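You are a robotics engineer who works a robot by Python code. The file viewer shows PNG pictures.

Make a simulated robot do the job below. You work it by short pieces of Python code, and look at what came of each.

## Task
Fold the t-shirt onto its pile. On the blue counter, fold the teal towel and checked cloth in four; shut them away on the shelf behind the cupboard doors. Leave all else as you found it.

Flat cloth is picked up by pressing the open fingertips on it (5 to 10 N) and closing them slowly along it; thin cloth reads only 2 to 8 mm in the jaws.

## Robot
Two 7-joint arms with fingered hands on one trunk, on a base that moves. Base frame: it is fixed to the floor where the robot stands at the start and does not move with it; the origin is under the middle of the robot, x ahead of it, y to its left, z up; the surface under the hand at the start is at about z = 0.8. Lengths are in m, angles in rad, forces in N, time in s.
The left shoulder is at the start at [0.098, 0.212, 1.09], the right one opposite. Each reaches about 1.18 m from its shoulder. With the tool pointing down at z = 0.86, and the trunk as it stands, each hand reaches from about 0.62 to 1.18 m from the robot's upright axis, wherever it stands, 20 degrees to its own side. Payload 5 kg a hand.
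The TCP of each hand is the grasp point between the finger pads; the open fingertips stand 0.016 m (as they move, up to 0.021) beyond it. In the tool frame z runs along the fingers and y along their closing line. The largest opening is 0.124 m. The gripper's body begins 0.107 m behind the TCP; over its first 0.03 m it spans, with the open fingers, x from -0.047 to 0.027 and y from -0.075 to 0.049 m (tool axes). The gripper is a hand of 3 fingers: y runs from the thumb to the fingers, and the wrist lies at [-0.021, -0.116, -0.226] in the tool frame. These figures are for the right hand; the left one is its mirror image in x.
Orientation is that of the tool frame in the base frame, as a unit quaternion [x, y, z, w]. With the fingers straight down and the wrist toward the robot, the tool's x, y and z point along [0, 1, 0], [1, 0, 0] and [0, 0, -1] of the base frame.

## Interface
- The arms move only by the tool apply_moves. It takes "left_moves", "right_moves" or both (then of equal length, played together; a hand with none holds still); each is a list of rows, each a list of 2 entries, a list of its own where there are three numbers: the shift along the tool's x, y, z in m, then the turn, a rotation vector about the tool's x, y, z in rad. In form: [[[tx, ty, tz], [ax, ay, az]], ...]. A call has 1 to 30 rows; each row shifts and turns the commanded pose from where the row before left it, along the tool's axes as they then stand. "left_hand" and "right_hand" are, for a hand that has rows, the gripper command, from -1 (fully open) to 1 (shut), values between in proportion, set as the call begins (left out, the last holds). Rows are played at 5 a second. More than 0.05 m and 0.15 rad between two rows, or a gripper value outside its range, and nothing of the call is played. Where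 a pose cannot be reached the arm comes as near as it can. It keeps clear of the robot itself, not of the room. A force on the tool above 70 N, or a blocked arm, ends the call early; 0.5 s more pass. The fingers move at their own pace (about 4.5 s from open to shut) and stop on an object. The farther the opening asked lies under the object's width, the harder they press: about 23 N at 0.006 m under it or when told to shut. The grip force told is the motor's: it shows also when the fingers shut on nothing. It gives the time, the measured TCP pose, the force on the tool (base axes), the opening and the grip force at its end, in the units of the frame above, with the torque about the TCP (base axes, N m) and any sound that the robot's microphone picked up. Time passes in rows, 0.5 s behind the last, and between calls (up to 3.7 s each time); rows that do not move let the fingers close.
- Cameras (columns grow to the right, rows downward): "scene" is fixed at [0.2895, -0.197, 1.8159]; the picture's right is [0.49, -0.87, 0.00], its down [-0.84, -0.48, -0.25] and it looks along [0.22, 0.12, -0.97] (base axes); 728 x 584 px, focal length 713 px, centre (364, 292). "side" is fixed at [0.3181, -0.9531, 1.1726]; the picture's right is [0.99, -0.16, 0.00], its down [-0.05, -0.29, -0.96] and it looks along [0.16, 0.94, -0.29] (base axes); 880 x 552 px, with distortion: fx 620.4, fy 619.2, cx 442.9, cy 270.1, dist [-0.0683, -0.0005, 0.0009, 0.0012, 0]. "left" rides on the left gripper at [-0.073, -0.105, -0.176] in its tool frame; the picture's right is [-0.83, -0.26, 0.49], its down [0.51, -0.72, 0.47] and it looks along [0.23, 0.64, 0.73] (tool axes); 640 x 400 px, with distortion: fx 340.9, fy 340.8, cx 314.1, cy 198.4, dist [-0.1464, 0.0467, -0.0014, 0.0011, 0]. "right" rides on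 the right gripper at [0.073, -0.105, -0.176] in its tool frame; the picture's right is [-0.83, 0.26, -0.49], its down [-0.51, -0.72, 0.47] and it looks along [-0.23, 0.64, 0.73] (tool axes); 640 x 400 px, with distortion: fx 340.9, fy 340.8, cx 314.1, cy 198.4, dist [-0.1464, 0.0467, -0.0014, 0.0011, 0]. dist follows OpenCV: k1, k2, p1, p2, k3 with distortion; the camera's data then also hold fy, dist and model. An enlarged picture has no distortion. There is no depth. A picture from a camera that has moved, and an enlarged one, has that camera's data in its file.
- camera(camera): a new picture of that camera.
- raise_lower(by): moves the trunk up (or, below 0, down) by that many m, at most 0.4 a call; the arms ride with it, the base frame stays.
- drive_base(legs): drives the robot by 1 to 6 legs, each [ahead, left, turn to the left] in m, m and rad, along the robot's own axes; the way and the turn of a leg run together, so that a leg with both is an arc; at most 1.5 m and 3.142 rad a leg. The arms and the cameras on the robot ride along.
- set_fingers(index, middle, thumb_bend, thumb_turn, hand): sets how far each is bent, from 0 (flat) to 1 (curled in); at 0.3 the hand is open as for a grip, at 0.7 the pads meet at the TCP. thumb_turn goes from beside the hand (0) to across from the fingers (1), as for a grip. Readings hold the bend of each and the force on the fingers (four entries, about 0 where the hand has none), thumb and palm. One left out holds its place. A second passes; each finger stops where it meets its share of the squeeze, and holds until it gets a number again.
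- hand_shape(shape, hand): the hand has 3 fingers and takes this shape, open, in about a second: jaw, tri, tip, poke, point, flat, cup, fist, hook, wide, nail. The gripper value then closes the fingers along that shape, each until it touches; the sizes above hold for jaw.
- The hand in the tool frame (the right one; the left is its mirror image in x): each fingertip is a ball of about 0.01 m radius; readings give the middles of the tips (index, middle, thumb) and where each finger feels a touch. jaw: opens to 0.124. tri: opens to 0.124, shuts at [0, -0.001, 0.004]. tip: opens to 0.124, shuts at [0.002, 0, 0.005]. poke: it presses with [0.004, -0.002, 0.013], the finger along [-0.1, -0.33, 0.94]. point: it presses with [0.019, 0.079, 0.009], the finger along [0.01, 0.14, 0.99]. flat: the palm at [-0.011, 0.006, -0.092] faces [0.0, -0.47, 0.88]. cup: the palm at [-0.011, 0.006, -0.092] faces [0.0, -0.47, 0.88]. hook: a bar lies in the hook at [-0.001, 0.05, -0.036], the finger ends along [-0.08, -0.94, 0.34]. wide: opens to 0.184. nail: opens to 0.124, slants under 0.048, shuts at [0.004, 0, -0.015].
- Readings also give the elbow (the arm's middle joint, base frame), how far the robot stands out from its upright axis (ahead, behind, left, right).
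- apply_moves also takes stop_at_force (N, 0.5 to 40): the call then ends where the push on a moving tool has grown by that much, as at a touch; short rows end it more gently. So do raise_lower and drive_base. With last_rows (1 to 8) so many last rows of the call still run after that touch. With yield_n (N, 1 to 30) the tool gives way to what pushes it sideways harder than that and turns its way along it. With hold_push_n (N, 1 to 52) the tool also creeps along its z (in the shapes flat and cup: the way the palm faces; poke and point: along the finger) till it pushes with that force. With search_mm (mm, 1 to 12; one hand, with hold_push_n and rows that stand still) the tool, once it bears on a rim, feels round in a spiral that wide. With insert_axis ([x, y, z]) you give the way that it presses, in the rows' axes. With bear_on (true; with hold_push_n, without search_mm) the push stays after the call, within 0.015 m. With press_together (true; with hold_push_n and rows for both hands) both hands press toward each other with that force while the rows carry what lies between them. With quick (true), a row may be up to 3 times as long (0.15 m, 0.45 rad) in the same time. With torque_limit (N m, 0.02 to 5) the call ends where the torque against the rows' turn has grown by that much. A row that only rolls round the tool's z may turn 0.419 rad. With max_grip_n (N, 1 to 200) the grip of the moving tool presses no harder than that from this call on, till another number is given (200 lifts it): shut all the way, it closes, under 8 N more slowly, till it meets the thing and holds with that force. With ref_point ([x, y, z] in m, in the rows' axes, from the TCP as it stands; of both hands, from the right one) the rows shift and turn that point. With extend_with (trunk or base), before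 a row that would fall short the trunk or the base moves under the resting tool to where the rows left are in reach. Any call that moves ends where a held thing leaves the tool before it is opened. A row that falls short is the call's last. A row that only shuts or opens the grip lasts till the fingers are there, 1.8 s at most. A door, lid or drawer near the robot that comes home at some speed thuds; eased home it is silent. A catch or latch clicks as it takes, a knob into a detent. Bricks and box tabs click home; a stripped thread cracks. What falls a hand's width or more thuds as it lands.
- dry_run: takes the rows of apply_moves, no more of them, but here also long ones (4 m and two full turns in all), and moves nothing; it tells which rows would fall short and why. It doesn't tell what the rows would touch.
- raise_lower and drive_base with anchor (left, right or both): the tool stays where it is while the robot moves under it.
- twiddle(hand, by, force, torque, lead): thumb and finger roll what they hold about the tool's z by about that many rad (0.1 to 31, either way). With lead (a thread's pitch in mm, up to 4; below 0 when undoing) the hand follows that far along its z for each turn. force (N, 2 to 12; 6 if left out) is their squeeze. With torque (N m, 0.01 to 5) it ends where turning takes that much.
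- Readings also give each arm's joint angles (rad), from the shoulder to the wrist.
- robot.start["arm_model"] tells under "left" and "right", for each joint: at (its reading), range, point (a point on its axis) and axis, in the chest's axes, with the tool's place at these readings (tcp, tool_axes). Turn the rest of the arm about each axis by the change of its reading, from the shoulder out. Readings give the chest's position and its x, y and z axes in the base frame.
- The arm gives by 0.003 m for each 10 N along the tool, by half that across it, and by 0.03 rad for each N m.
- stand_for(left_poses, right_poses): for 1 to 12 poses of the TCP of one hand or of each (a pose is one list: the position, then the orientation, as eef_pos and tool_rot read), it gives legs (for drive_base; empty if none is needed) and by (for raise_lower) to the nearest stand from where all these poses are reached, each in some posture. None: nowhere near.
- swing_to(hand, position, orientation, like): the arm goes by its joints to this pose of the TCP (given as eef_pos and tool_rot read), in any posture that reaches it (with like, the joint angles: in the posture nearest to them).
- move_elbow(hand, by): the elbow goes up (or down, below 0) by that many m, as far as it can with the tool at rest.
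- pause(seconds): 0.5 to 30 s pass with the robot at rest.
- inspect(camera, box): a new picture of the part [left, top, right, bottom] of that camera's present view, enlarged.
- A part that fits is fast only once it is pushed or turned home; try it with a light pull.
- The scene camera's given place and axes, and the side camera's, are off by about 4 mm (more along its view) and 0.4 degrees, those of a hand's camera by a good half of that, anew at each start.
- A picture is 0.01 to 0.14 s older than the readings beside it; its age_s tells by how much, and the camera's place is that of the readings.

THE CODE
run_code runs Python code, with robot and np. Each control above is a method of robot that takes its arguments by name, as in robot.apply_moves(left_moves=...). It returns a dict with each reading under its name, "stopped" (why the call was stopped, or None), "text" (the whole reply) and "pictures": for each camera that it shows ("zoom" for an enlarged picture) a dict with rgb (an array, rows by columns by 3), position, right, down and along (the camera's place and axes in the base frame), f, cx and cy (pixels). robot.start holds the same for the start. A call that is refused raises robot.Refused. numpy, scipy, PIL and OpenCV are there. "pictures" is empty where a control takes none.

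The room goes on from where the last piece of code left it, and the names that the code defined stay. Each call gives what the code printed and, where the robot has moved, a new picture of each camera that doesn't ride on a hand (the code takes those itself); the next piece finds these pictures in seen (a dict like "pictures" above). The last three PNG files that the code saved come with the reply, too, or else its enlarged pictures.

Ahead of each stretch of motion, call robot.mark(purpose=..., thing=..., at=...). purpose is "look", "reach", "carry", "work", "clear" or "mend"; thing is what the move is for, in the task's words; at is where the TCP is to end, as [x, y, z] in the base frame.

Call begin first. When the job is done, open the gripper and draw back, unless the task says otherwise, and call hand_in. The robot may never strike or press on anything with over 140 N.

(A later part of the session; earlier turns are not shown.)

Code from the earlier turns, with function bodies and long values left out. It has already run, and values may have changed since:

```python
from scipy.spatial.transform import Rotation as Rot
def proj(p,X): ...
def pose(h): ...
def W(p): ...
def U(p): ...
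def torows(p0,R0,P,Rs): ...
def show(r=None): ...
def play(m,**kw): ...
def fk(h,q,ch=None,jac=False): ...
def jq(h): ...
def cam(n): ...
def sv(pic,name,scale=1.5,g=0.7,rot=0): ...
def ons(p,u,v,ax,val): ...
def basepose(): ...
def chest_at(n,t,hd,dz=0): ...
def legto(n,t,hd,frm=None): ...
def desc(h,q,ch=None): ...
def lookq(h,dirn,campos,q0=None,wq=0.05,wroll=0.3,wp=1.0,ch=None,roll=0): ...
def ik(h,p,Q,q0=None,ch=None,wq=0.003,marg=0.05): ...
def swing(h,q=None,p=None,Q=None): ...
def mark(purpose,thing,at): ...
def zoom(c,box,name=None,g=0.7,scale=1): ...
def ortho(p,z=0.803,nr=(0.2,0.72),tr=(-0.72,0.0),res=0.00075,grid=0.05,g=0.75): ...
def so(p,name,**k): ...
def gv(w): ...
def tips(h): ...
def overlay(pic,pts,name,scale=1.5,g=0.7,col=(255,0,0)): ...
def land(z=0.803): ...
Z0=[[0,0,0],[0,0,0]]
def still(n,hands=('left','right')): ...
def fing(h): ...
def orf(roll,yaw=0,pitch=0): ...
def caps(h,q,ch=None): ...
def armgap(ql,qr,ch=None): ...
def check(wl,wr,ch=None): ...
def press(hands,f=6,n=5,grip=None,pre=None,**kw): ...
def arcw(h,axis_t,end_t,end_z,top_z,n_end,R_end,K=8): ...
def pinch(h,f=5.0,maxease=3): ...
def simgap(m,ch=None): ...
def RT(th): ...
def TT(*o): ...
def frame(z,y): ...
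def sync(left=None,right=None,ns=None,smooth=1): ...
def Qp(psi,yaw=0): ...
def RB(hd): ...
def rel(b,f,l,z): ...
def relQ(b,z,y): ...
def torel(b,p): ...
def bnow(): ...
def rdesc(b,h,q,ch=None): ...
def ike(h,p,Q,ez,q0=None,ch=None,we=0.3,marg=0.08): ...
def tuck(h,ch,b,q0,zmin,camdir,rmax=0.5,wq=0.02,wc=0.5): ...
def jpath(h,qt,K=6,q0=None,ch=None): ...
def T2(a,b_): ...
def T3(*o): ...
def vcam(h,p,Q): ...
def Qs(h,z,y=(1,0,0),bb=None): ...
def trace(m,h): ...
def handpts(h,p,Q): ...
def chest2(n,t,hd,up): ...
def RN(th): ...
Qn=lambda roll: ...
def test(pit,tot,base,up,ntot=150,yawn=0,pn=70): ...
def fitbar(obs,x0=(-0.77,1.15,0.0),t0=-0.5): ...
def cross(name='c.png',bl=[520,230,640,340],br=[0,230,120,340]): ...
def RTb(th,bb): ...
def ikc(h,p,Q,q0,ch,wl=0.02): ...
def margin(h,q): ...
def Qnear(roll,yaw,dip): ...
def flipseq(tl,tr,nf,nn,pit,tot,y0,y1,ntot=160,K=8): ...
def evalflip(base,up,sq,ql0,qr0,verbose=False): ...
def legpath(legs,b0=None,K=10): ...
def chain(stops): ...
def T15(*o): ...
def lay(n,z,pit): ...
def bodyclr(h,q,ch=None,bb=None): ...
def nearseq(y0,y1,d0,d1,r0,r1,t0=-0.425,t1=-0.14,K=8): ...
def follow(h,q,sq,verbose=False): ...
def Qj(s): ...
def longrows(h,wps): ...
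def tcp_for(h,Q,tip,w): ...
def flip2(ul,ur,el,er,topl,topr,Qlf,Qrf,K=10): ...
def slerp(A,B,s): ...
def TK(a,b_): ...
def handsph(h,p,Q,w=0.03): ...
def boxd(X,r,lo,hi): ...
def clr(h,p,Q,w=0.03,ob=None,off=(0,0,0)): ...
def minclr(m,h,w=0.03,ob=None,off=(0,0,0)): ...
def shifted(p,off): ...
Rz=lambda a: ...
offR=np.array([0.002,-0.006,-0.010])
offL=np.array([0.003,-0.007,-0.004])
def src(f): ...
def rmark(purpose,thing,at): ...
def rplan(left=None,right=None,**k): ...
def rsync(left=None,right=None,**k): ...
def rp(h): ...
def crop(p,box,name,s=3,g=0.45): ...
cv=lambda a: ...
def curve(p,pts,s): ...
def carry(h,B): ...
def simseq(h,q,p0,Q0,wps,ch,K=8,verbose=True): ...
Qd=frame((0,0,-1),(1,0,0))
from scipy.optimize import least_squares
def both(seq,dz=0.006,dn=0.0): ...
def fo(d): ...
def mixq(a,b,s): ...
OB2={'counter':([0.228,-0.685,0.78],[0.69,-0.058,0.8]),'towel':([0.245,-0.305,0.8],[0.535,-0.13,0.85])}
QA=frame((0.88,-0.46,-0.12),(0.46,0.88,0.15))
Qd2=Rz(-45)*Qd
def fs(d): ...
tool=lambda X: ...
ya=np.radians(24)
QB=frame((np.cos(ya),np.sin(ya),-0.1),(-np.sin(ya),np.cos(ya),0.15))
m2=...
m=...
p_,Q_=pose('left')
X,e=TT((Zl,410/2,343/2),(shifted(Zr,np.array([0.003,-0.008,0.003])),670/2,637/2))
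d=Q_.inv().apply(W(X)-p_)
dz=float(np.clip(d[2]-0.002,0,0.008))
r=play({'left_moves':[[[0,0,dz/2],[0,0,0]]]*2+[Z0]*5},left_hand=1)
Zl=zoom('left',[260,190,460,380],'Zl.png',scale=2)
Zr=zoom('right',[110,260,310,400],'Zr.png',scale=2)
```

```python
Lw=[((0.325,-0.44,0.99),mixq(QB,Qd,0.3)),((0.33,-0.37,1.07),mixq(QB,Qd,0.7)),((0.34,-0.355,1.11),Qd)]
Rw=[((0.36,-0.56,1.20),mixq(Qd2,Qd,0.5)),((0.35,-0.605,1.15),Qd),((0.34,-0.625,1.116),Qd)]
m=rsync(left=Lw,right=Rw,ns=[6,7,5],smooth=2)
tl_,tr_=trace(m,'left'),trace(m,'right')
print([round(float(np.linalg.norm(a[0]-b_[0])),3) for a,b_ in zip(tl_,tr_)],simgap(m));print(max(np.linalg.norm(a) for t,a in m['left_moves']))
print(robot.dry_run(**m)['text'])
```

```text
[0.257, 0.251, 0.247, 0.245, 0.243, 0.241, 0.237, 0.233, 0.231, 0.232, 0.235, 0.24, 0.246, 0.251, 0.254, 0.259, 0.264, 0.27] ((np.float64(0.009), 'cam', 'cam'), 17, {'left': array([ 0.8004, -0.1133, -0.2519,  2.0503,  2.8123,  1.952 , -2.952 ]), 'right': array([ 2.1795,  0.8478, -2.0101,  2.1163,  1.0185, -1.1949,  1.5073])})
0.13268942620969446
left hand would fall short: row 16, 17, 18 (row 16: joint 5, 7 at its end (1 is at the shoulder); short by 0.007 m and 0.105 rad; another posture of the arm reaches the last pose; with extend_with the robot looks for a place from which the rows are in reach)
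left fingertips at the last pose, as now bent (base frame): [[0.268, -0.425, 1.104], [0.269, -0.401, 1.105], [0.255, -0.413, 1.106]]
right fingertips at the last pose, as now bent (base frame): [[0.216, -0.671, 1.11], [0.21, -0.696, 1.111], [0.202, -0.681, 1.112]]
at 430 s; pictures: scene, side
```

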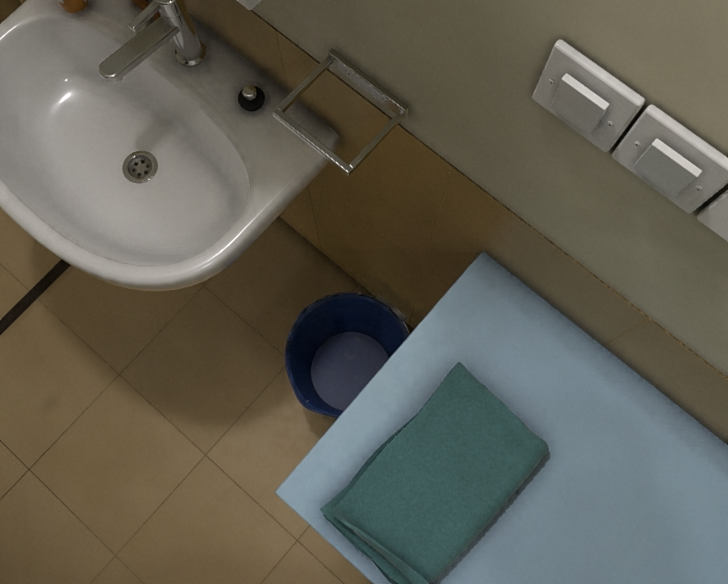

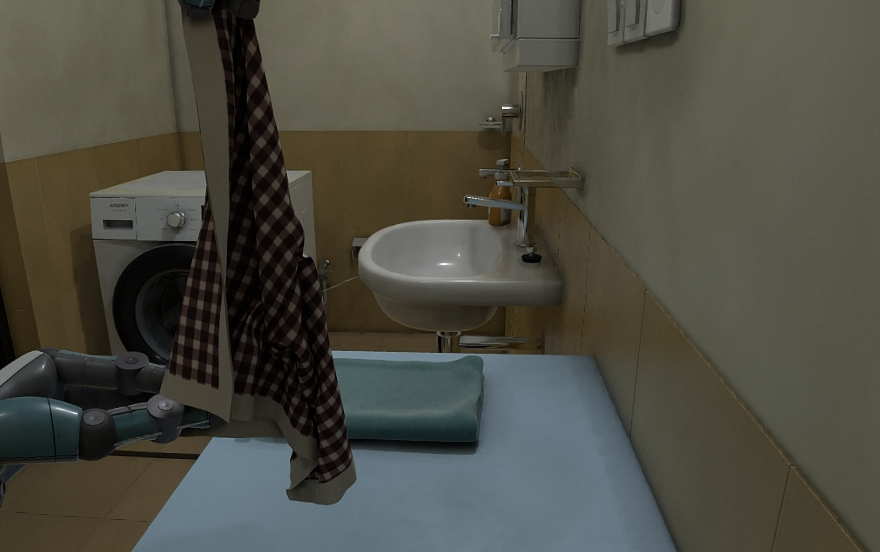

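```python
QLg=frame((0.05,-0.98,-0.17),(1,0,0.05))
Lw=[((0.325,-0.46,0.975),QA),((0.33,-0.41,1.0),mixq(QA,QLg,0.8)),((0.335,-0.37,1.07),mixq(QLg,Qd,0.5)),((0.34,-0.355,1.11),Qd)]
Rw=[((0.365,-0.53,1.215),mixq(Qd2,Qd,0.3)),((0.36,-0.56,1.19),mixq(Qd2,Qd,0.7)),((0.35,-0.605,1.15),Qd),((0.34,-0.625,1.116),Qd)]
m=rsync(left=Lw,right=Rw,ns=[7,6,6,6],smooth=2)
tl_,tr_=trace(m,'left'),trace(m,'right')
print([round(float(np.linalg.norm(a[0]-b_[0])),3) for a,b_ in zip(tl_,tr_)],simgap(m));print(max(np.linalg.norm(a) for t,a in m['left_moves']))
print(robot.dry_run(**m)['text'])
```

```text
[0.262, 0.26, 0.258, 0.256, 0.255, 0.254, 0.252, 0.249, 0.246, 0.244, 0.243, 0.242, 0.241, 0.239, 0.237, 0.236, 0.238, 0.242, 0.246, 0.25, 0.253, 0.256, 0.26, 0.265, 0.27] ((np.float64(0.176), 'fing', 'fing'), 15, {'left': array([ 2.3201,  0.7784, -2.5156,  1.8701,  2.8123,  0.0821, -0.4762]), 'right': array([ 2.1765,  0.8488, -2.0063,  2.1163,  1.0178, -1.1969,  1.506 ])})
0.1372905239735895
left hand would fall short: row 19, 20, 21, 22, 23, 24, 25 (row 19: joint 3, 5 at its end (1 is at the shoulder); short by 0.004 m and 0.035 rad; another posture of the arm reaches the last pose; with extend_with the robot looks for a place from which the rows are in reach)
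left fingertips at the last pose, as now bent (base frame): [[0.268, -0.425, 1.104], [0.269, -0.4, 1.105], [0.255, -0.413, 1.106]]
right fingertips at the last pose, as now bent (base frame): [[0.216, -0.671, 1.11], [0.21, -0.695, 1.111], [0.202, -0.68, 1.112]]
at 430 s; pictures: scene, side
```

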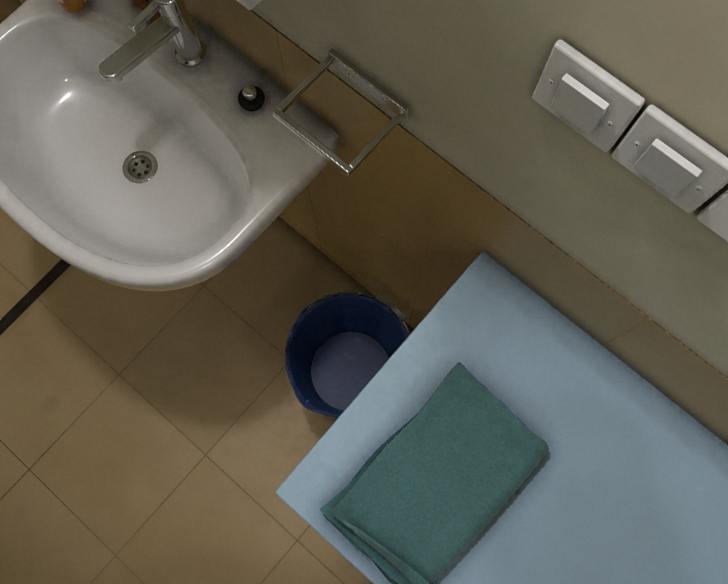

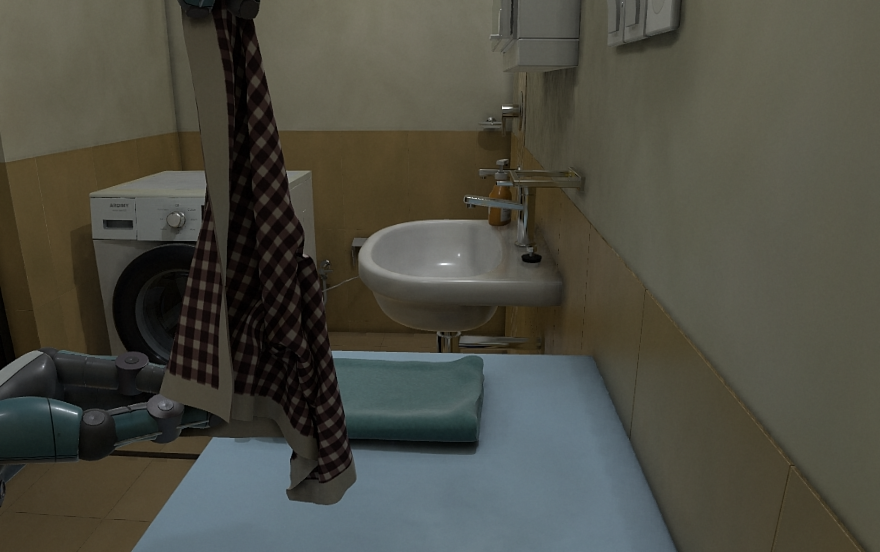

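```python
def wristpath(h,qt,P,K,ch=None,q0=None):
    "joints 3,5,6,7 run straight to qt; 1,2,4 keep the TCP on the polyline P (room)"
    q0=jq(h) if q0 is None else q0;P=np.array([U(fk(h,q0,ch)[0])]+[np.array(p,float) for p in P]);out=[];q=q0.copy()
    for s in np.linspace(0,1,K+1)[1:]:
        p=W(np.array([np.interp(s,np.linspace(0,1,len(P)),P[:,i]) for i in range(3)]));ql=q0+(qt-q0)*s
        def f(x):
            qq=ql.copy();qq[[0,1,3]]=x;return fk(h,qq,ch)[0]-p
        x=least_squares(f,q[[0,1,3]]).x;q=ql.copy();q[[0,1,3]]=x;pp,Qm,pts=fk(h,q,ch);out.append((pp,Rot.from_matrix(Qm),q.copy(),pts))
    return out
qt,e=ike('left',W(np.array([0.34,-0.355,1.11])),Qd,1.12,q0=np.array([1.0,0.5,-0.9,2.1,0.5,-1.7,1.0]));print(e,qt.round(2),jq('left'))
wp=wristpath('left',qt,[(0.325,-0.44,0.985),(0.33,-0.385,1.04),(0.34,-0.355,1.11)],26)
for p_,Q_,q_,pts in wp[1::2]: print(U(p_).round(3),U(Q_.apply([0,0,1])).round(2),U(Q_.apply([0,1,0])).round(2),q_.round(2),U(pts[3]).round(2),U(pts[5]).round(2))
def rows_of(h,wp):
    p0,Q0=pose(h);return torows(p0,Q0,[w[0] for w in wp],[w[1] for w in wp])
wp[-1]=(W(np.array([0.34,-0.355,1.11])),Qd)+wp[-1][2:]
m={'left_moves':rows_of('left',wp),'right_moves':rsync(right=Rw,ns=[7,7,6,6],smooth=2)['right_moves']}
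tl_,tr_=trace(m,'left'),trace(m,'right')
print([round(float(np.linalg.norm(a[0]-b_[0])),3) for a,b_ in zip(tl_,tr_)],simgap(m));print(max(np.linalg.norm(a) for t,a in m['left_moves']))
print(robot.dry_run(**m)['text'])
```

```text
1.920410077875668e-06 [ 1.16  0.63 -0.76  2.04  0.68 -1.7   0.82] [ 0.658 -0.038 -1.011  1.478  1.824  1.986 -0.344]
[ 0.324 -0.49   0.969] [0.99 0.16 0.04] [-0.17  0.97  0.15] [ 0.56  0.09 -0.99  1.61  1.74  1.7  -0.25] [-0.16 -0.29  0.9 ] [ 0.12 -0.64  0.92]
[ 0.324 -0.475  0.974] [ 0.99 -0.1   0.14] [0.06 0.96 0.26] [ 0.5   0.24 -0.97  1.7   1.65  1.42 -0.17] [-0.19 -0.22  0.89] [ 0.1  -0.56  0.89]
[ 0.325 -0.46   0.979] [ 0.92 -0.37  0.15] [0.28 0.86 0.43] [ 0.49  0.41 -0.95  1.76  1.56  1.14 -0.08] [-0.21 -0.14  0.91] [ 0.09 -0.47  0.88]
[ 0.325 -0.445  0.983] [ 0.79 -0.61  0.05] [0.46 0.66 0.6 ] [ 0.51  0.58 -0.93  1.81  1.47  0.85  0.01] [-0.21 -0.07  0.95] [ 0.1  -0.37  0.89]
[ 0.326 -0.432  0.993] [ 0.65 -0.75 -0.12] [0.59 0.4  0.7 ] [ 0.57  0.73 -0.91  1.85  1.38  0.57  0.1 ] [-0.21 -0.01  1.  ] [ 0.12 -0.3   0.92]
[ 0.327 -0.419  1.006] [ 0.5  -0.8  -0.33] [0.68 0.13 0.72] [ 0.65  0.84 -0.89  1.9   1.3   0.28  0.19] [-0.2   0.03  1.04] [ 0.15 -0.24  0.98]
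[ 0.328 -0.406  1.019] [ 0.39 -0.75 -0.53] [ 0.74 -0.1   0.67] [ 0.74  0.91 -0.87  1.94  1.21  0.    0.28] [-0.18  0.06  1.08] [ 0.17 -0.21  1.05]
[ 0.329 -0.393  1.032] [ 0.3  -0.64 -0.7 ] [ 0.78 -0.25  0.57] [ 0.83  0.95 -0.85  1.98  1.12 -0.28  0.37] [-0.17  0.07  1.11] [ 0.18 -0.2   1.12]
[ 0.331 -0.383  1.045] [ 0.24 -0.5  -0.83] [ 0.83 -0.34  0.44] [ 0.92  0.94 -0.83  2.02  1.03 -0.57  0.46] [-0.15  0.07  1.12] [ 0.19 -0.21  1.17]
[ 0.333 -0.376  1.062] [ 0.19 -0.36 -0.92] [ 0.88 -0.35  0.32] [ 0.99  0.9  -0.82  2.05  0.94 -0.85  0.55] [-0.12  0.06  1.13] [ 0.2  -0.24  1.23]
[ 0.335 -0.369  1.078] [ 0.14 -0.21 -0.97] [ 0.93 -0.3   0.2 ] [ 1.06  0.83 -0.8   2.07  0.86 -1.13  0.64] [-0.09  0.04  1.13] [ 0.2  -0.27  1.27]
[ 0.338 -0.362  1.094] [ 0.08 -0.09 -0.99] [ 0.98 -0.18  0.1 ] [ 1.11  0.74 -0.78  2.07  0.77 -1.42  0.73] [-0.05  0.01  1.12] [ 0.21 -0.3   1.3 ]
[ 0.34  -0.355  1.11 ] [ 0.  0. -1.] [1. 0. 0.] [ 1.16  0.63 -0.76  2.04  0.68 -1.7   0.82] [-0.01 -0.03  1.12] [ 0.22 -0.33  1.34]
[0.261, 0.258, 0.256, 0.254, 0.252, 0.25, 0.249, 0.248, 0.246, 0.241, 0.238, 0.235, 0.233, 0.232, 0.232, 0.234, 0.237, 0.24, 0.242, 0.245, 0.248, 0.251, 0.254, 0.259, 0.264, 0.27] ((np.float64(0.172), 'fing', 'fing'), 13, {'left': array([ 2.32  ,  0.7785, -2.5156,  1.8703,  2.8123,  0.0826, -0.4765]), 'right': array([ 2.1764,  0.8488, -2.0062,  2.1163,  1.0178, -1.1969,  1.5059])})
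0.16273729125070974
every row is in reach
left fingertips at the last pose, as now bent (base frame): [[0.268, -0.425, 1.104], [0.269, -0.4, 1.105], [0.255, -0.413, 1.106]]
right fingertips at the last pose, as now bent (base frame): [[0.216, -0.671, 1.11], [0.21, -0.695, 1.111], [0.202, -0.681, 1.112]]
at 430 s; pictures: scene, side
```

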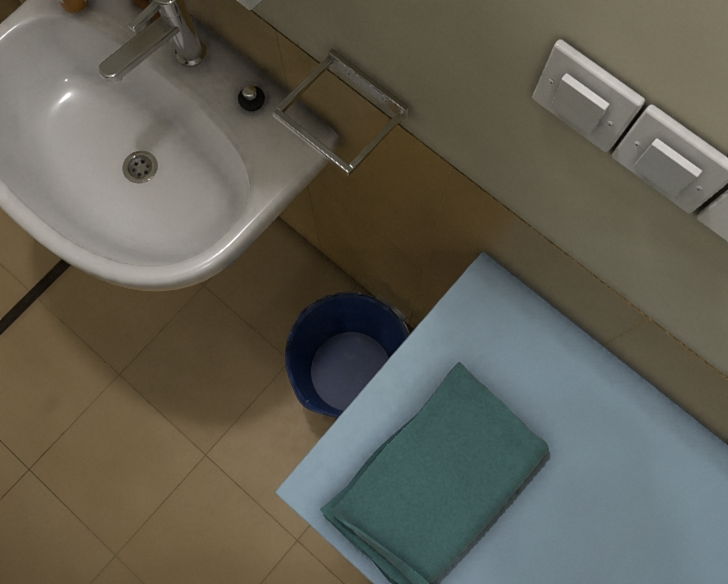

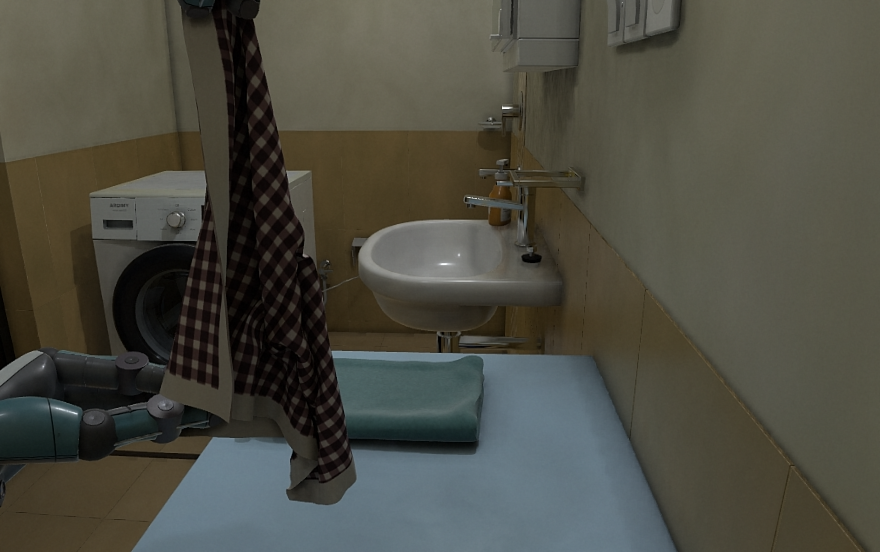

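```python
wp=wristpath('left',qt,[(0.325,-0.44,0.99),(0.33,-0.385,1.045),(0.34,-0.355,1.11)],30)
wp[-1]=(W(np.array([0.34,-0.355,1.11])),Qd)+wp[-1][2:]
m={'left_moves':rows_of('left',wp),'right_moves':rsync(right=Rw,ns=[8,8,7,7],smooth=2)['right_moves']}
print(max(np.linalg.norm(a) for t,a in m['left_moves']),minclr(m,'left',0.0,OB2))
t_=robot.dry_run(**m)['text'];print(t_[:40]);assert 'every row' in t_
rmark('work','checked cloth',(0.34,-0.49,1.11))
r=play(m);show(r);print(jq('left'))
Zl=zoom('left',[300,90,640,380],'Zl.png',scale=2)
Zr=zoom('right',[0,100,340,350],'Zr.png',scale=2)
Zd=zoom('side',[0,150,400,552],'Zd.png',scale=1.5,g=0.5)
```

```text
0.14151555747241404 {'counter': 0.093, 'towel': 0.082}
every row is in reach
left fingertips at
stopped: None | clock 438.1 | sound []
left room [ 0.3402 -0.3547  1.1107] z-ax [ 0.  0. -1.] y-ax [ 1. -0.  0.] F [-0.2 -0.2 -0.7] w 0.0 gf 22.9 elb [-0.01 -0.01  1.15]
right room [ 0.3403 -0.6247  1.1163] z-ax [ 0.  0. -1.] y-ax [ 1. -0.  0.] F [0.7 1.3 0.4] w 0.0 gf 22.6 elb [ 0.07 -1.05  1.45]
base room [-0.3344 -0.5304] 4.9 chest [-0.3204 -0.531   1.3511] out [0.74, 0.26, 0.58, 0.64]
[ 1.23   0.684 -0.855  2.039  0.728 -1.651  0.878]
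at 439 s; pictures: scene, side, Zl.png, Zr.png, Zd.png
```

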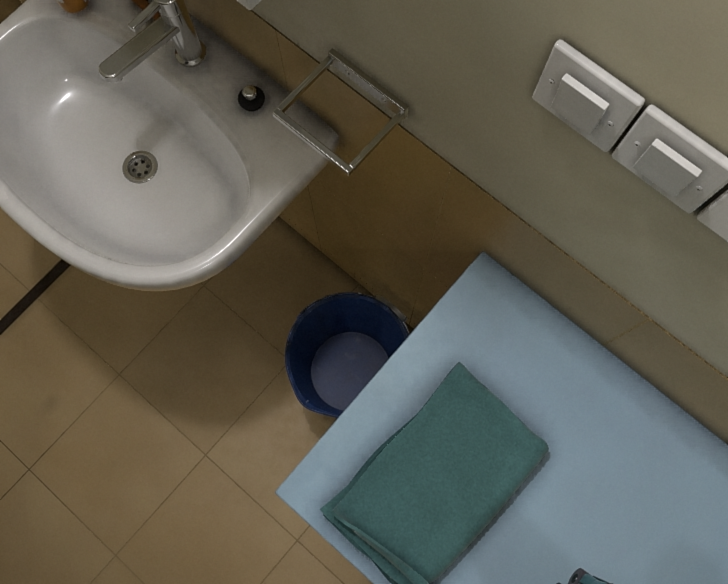

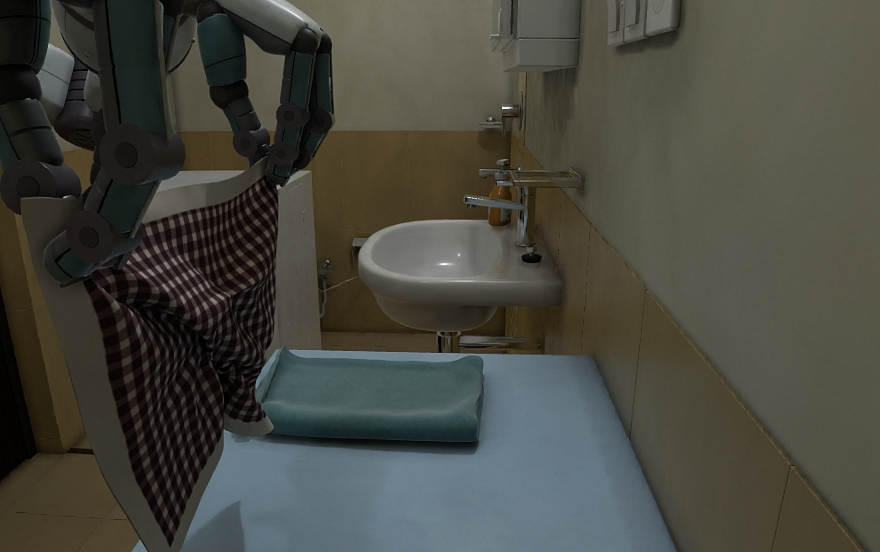

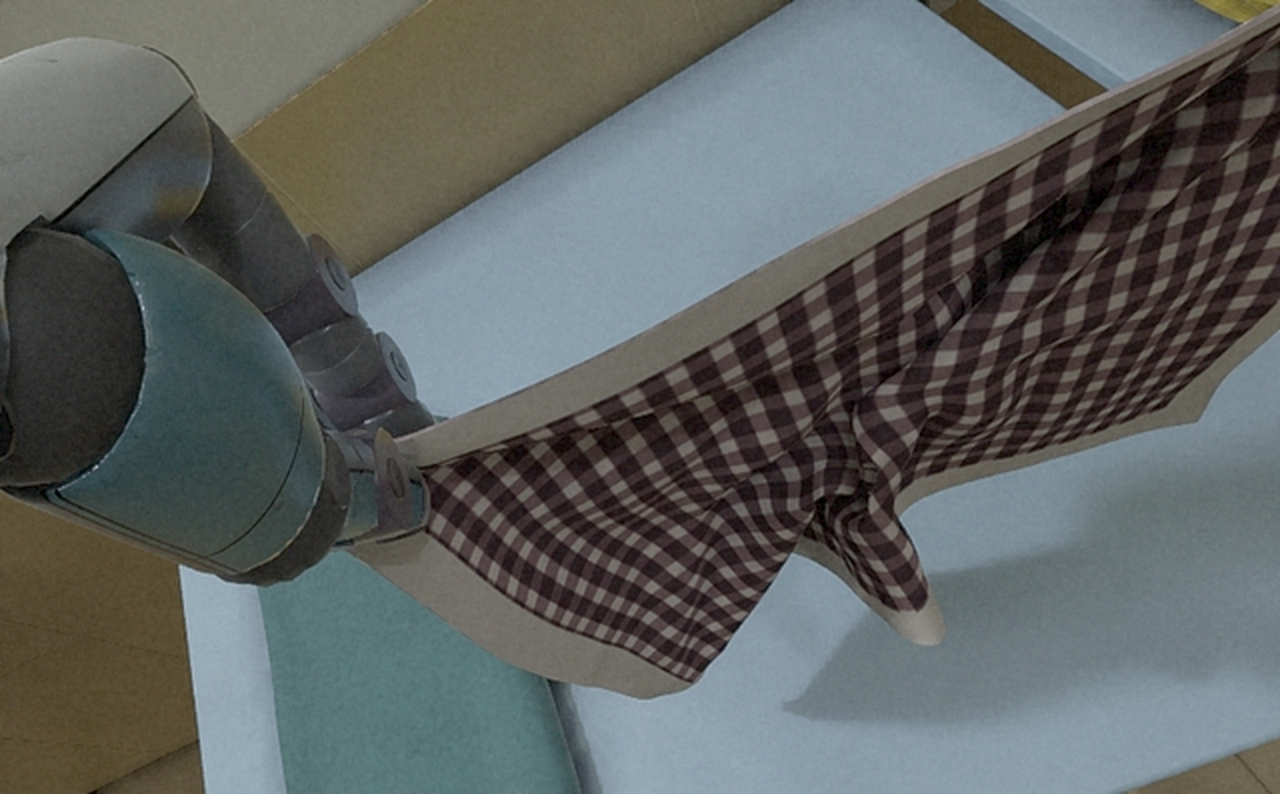

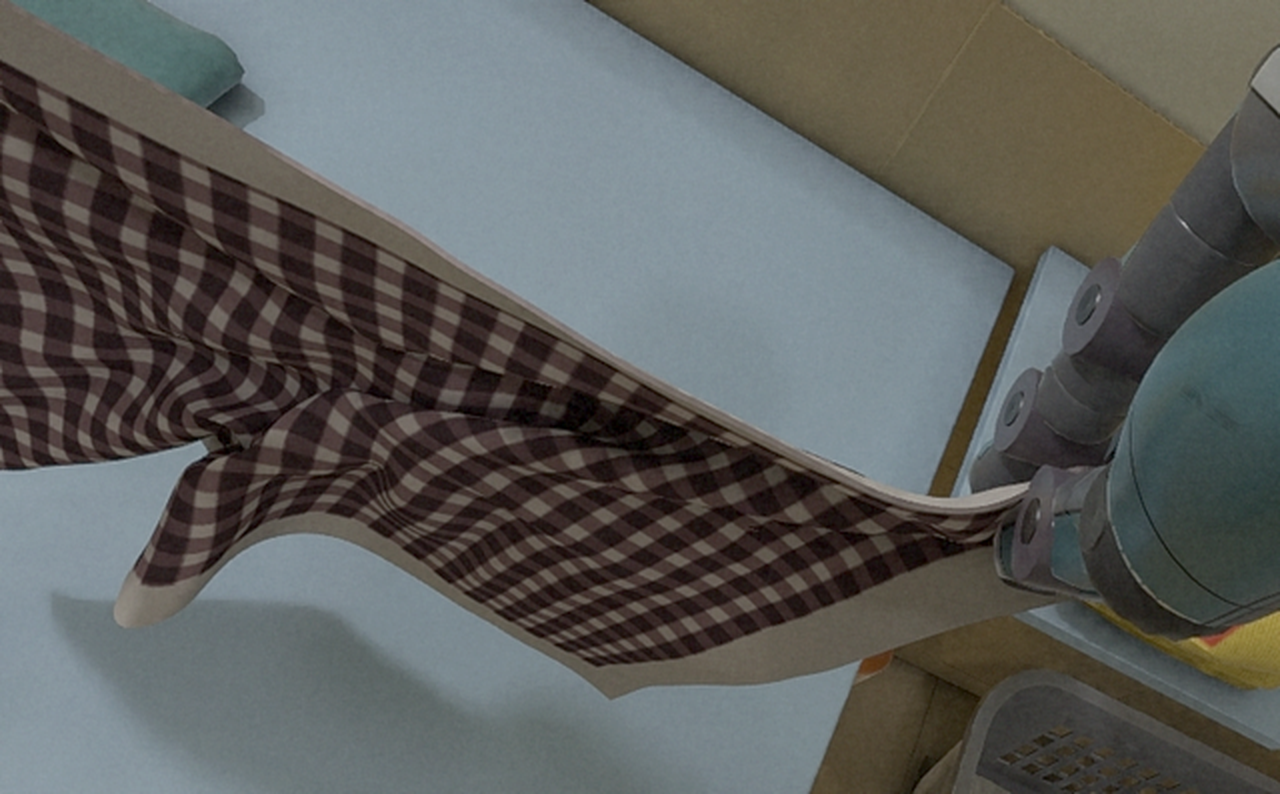

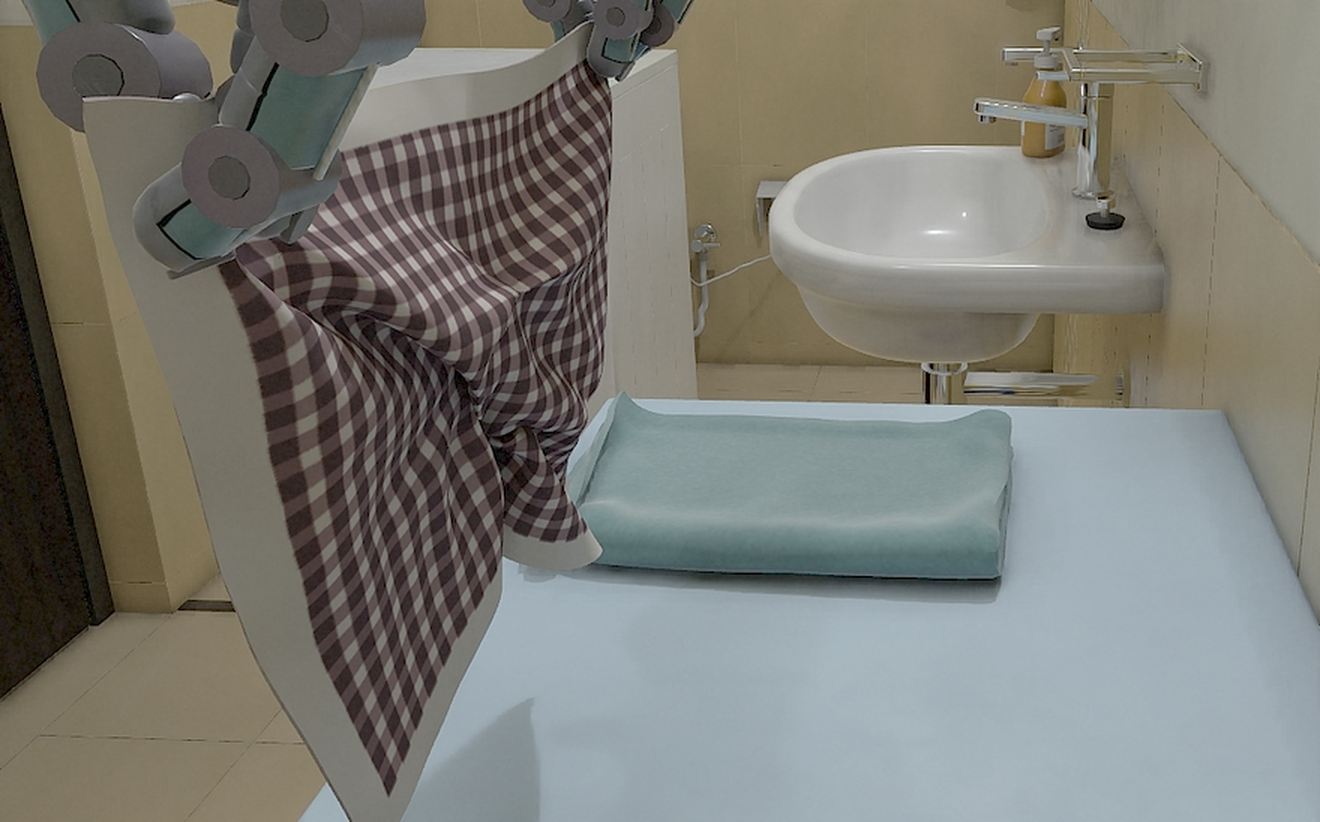

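```python
Zl2=zoom('left',[455,170,605,330],'Zl2.png',scale=2,g=0.5)
Zr2=zoom('right',[10,170,170,300],'Zr2.png',scale=2,g=0.5)
Zd2=zoom('side',[140,260,320,460],'Zd2.png',scale=1.5,g=0.4)
```

```text
at 439 s; pictures: Zl2.png, Zr2.png, Zd2.png
```

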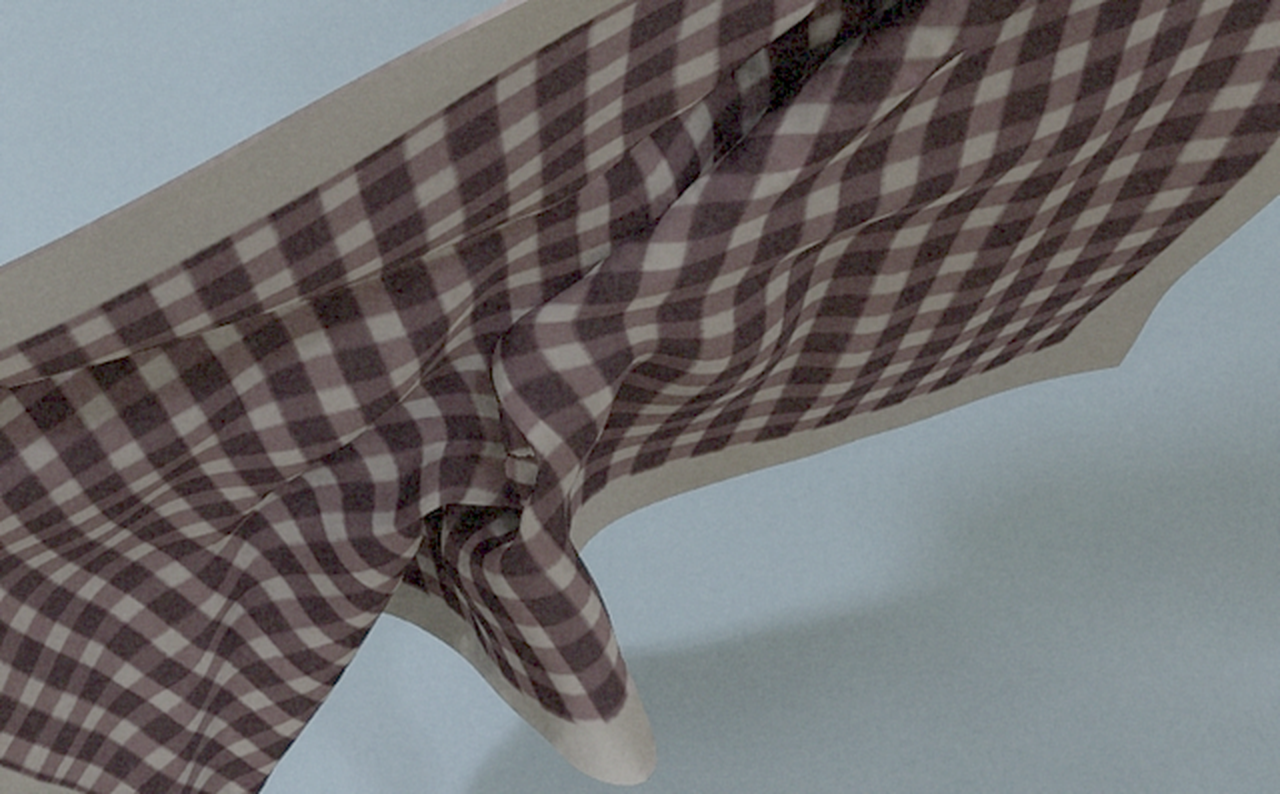

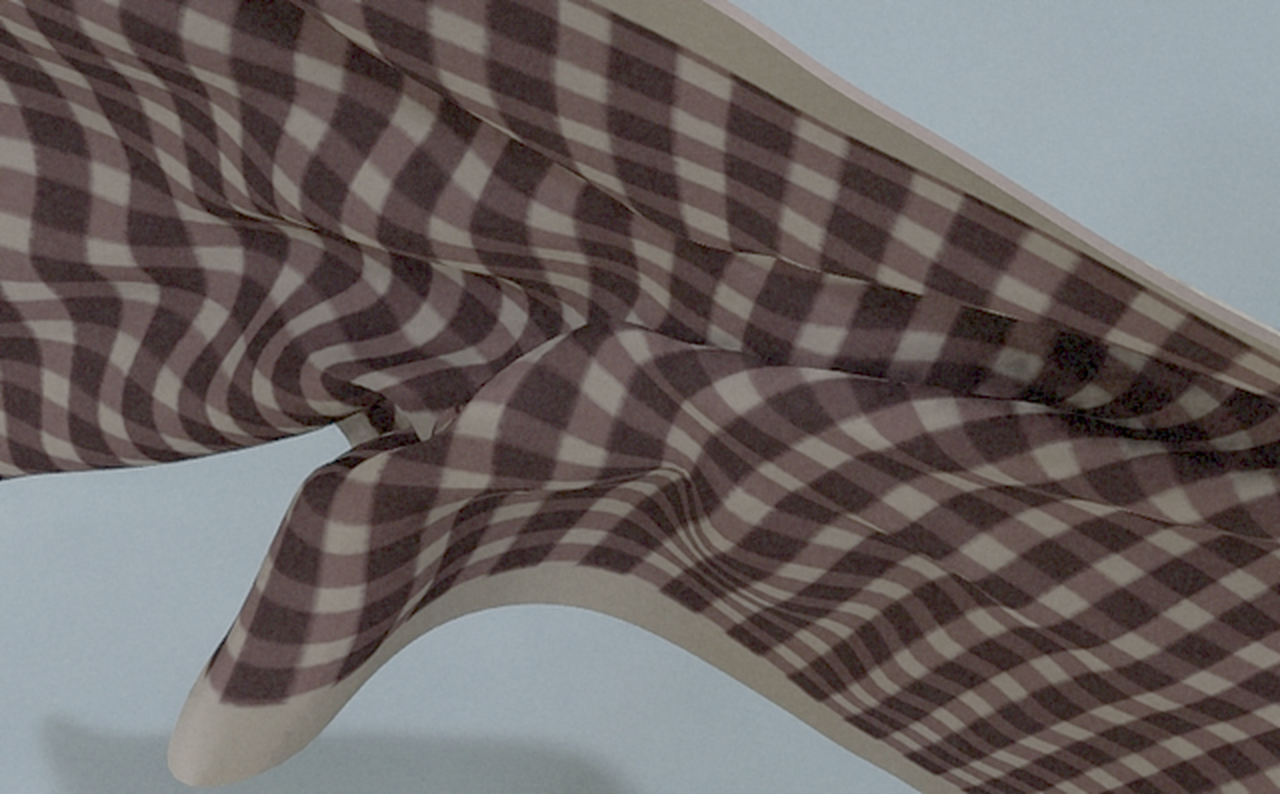

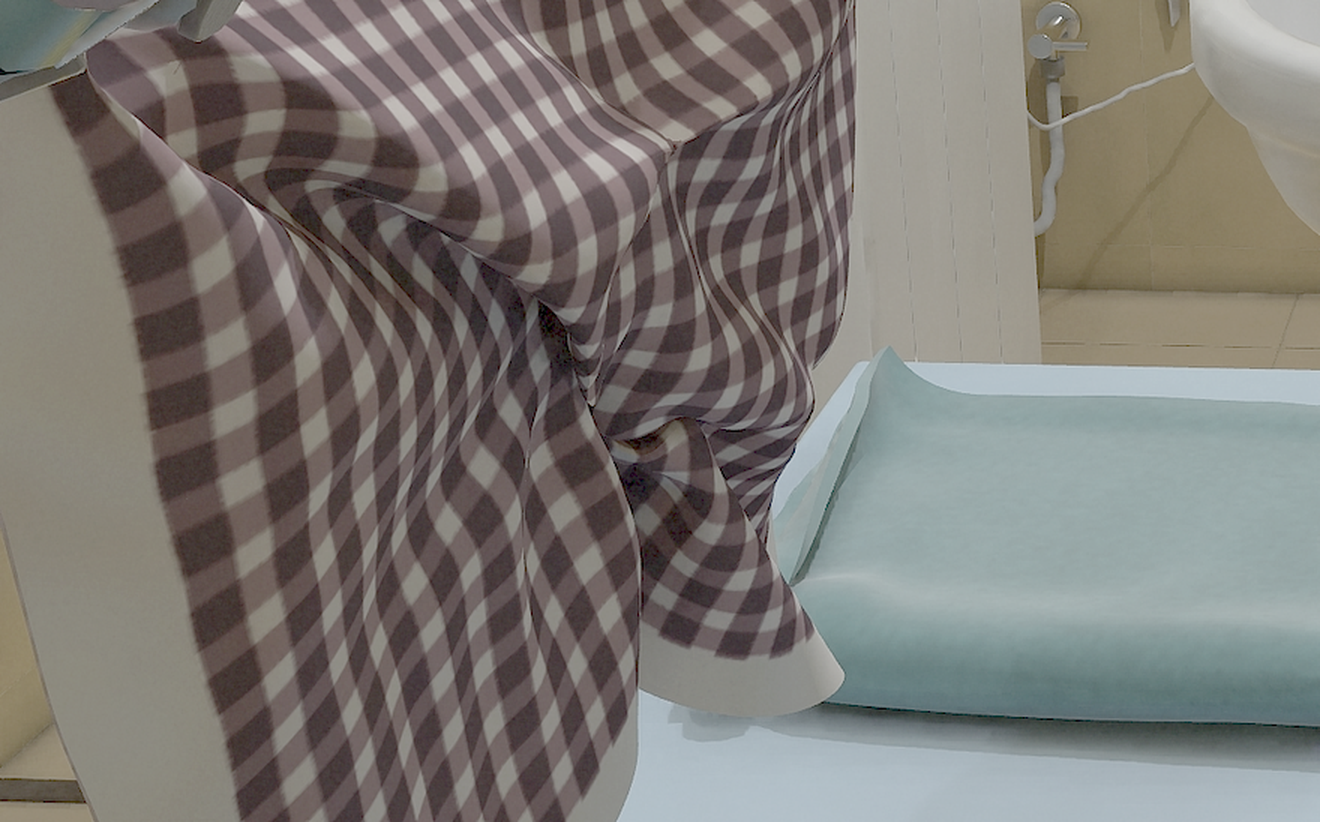

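```python
Zrs=shifted(Zr,offR-offL);Zr2s=shifted(Zr2,offR-offL);Zds=shifted(Zd,-offL);Zd2s=shifted(Zd2,-offL)
print('S',TT((Zl2,1118/2,366/2),(Zrs,612/2,699/2)))
print('pleat tip',TT((Zl2,625/2,783/2),(Zr2s,195/2,785/2)))
print('spot',TT((Zl2,520/2,460/2),(Zr2s,445/2,415/2)),TT((Zl2,520/2,460/2),(Zd2s,595/1.5,405/1.5)))
print('back lobe',TT((Zl2,385/2,612/2),(Zd2s,843/1.5,680/1.5)))
print('cusp',[ons(Zd2s,675/1.5,150/1.5,0,n).round(3) for n in(0.34,0.35,0.36)])
print('D',[ons(Zl,645/2,698/2,0,n).round(3) for n in(0.30,0.32,0.34)])
Pr=cam('right');sv(Pr,'Pr.png',2)
Za=zoom('left',[330,240,530,380],'Za.png',scale=2,g=0.5)
```

```text
S (array([ 0.3098, -0.5696,  0.9239]), [0.0035, 0.0035])
pleat tip (array([ 0.2748, -0.4533,  0.9534]), [0.004, 0.004])
spot (array([ 0.3121, -0.4633,  1.0162]), [0.004, 0.004]) (array([ 0.3217, -0.4682,  0.9885]), [0.0031, 0.0031])
back lobe (array([ 0.3384, -0.4321,  0.9072]), [0.0069, 0.0069])
cusp [array([ 0.34 , -0.474,  1.037]), array([ 0.35 , -0.499,  1.046]), array([ 0.36 , -0.524,  1.055])]
D [array([ 0.3  , -0.361,  0.935]), array([ 0.32 , -0.339,  0.826]), array([ 0.34 , -0.318,  0.717])]
at 439 s; pictures: Pr.png, Za.png
```

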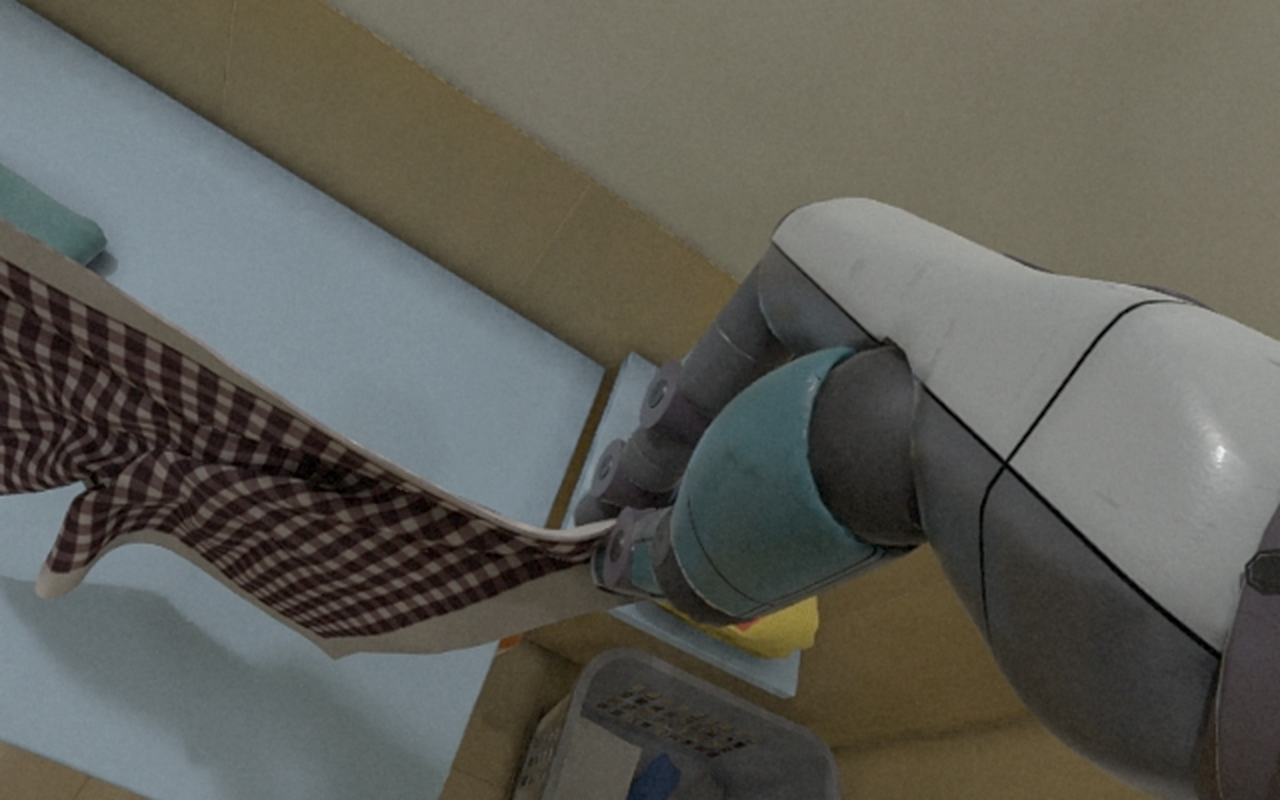

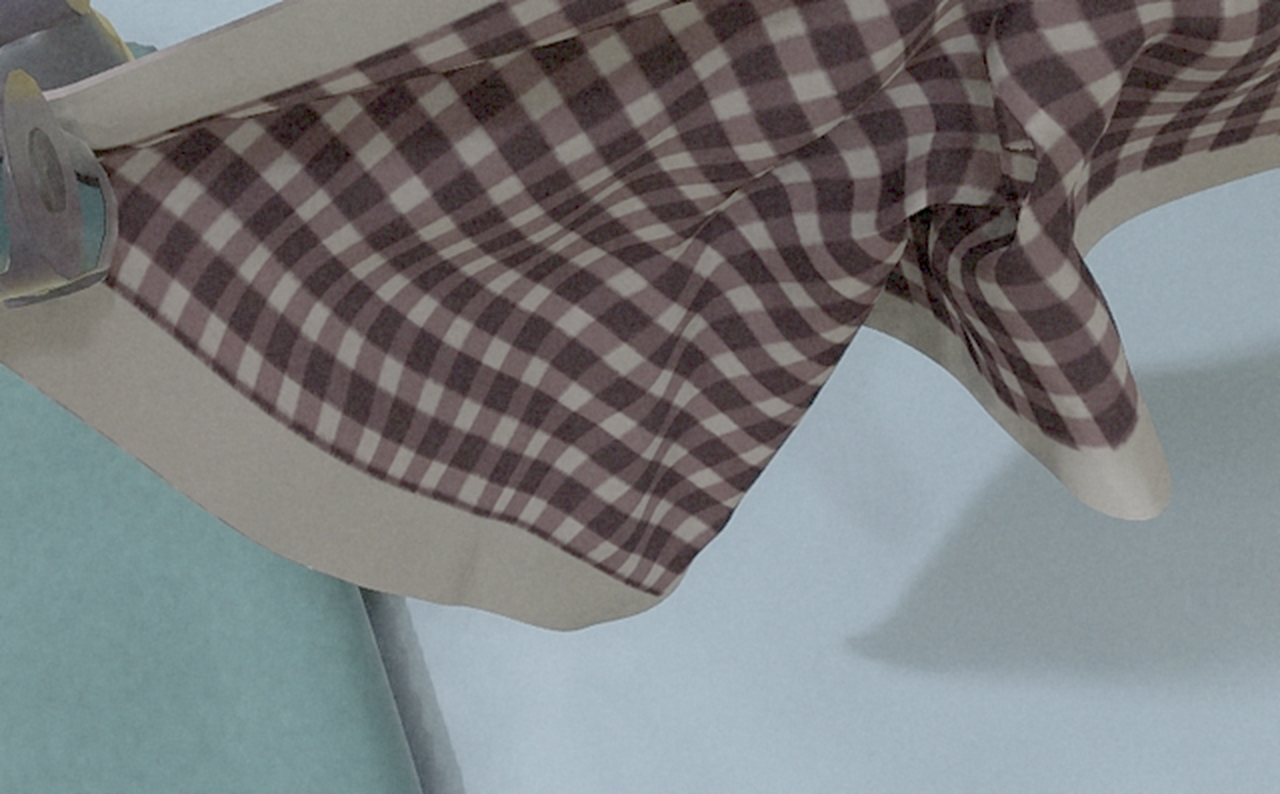

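```python
QRg=frame((0.05,0.98,-0.17),(1,0,0.05))
m=rplan(left=[((0.345,-0.39,1.18),Qd),((0.35,-0.44,1.22),Qd)],right=[((0.335,-0.60,1.04),mixq(Qd,QRg,0.5)),((0.335,-0.535,0.985),QRg)],n=14,smooth=0.06)
tl_,tr_=trace(m,'left'),trace(m,'right')
print([round(float(np.linalg.norm(a[0]-b_[0])),3) for a,b_ in zip(tl_,tr_)]);g_=simgap(m);print(g_)
for h in('left','right'): desc(h,g_[2][h])
print(max(np.linalg.norm(a) for t,a in m['right_moves']),robot.dry_run(**m)['text'])
```

```text
[0.266, 0.259, 0.253, 0.25, 0.247, 0.245, 0.244, 0.242, 0.241, 0.242, 0.243, 0.246, 0.251, 0.254]
((np.float64(0.078), 'cam', 'cam'), 0, {'left': array([ 1.4336,  0.4823, -0.8623,  1.9632,  0.7834, -1.8512,  0.9411]), 'right': array([ 0.697 ,  0.879 , -0.9038,  1.8729, -0.0096, -0.0103,  2.3135])})
 q [ 1.43  0.48 -0.86  1.96  0.78 -1.85  0.94] tcp [ 0.35 -0.44  1.22] cam [ 0.24 -0.51  1.4 ] along [ 0.64  0.23 -0.73] right [-0.26 -0.83 -0.49] elb [ 0.07 -0.08  1.2 ] wr [ 0.23 -0.42  1.45]
 q [ 0.7   0.88 -0.9   1.87 -0.01 -0.01  2.31] tcp [ 0.34 -0.53  0.99] cam [ 0.22 -0.69  1.08] along [ 0.69  0.65 -0.31] right [ 0.28 -0.64 -0.72] elb [-0.09 -1.08  1.06] wr [ 0.21 -0.76  1.  ]
0.11101909861161917 every row is in reach
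left fingertips at the last pose, as now bent (base frame): [[0.261, -0.51, 1.214], [0.262, -0.486, 1.214], [0.249, -0.498, 1.216]]
right fingertips at the last pose, as now bent (base frame): [[0.226, -0.586, 0.994], [0.227, -0.59, 0.969], [0.217, -0.586, 0.982]]
at 439 s; pictures: scene, side
```

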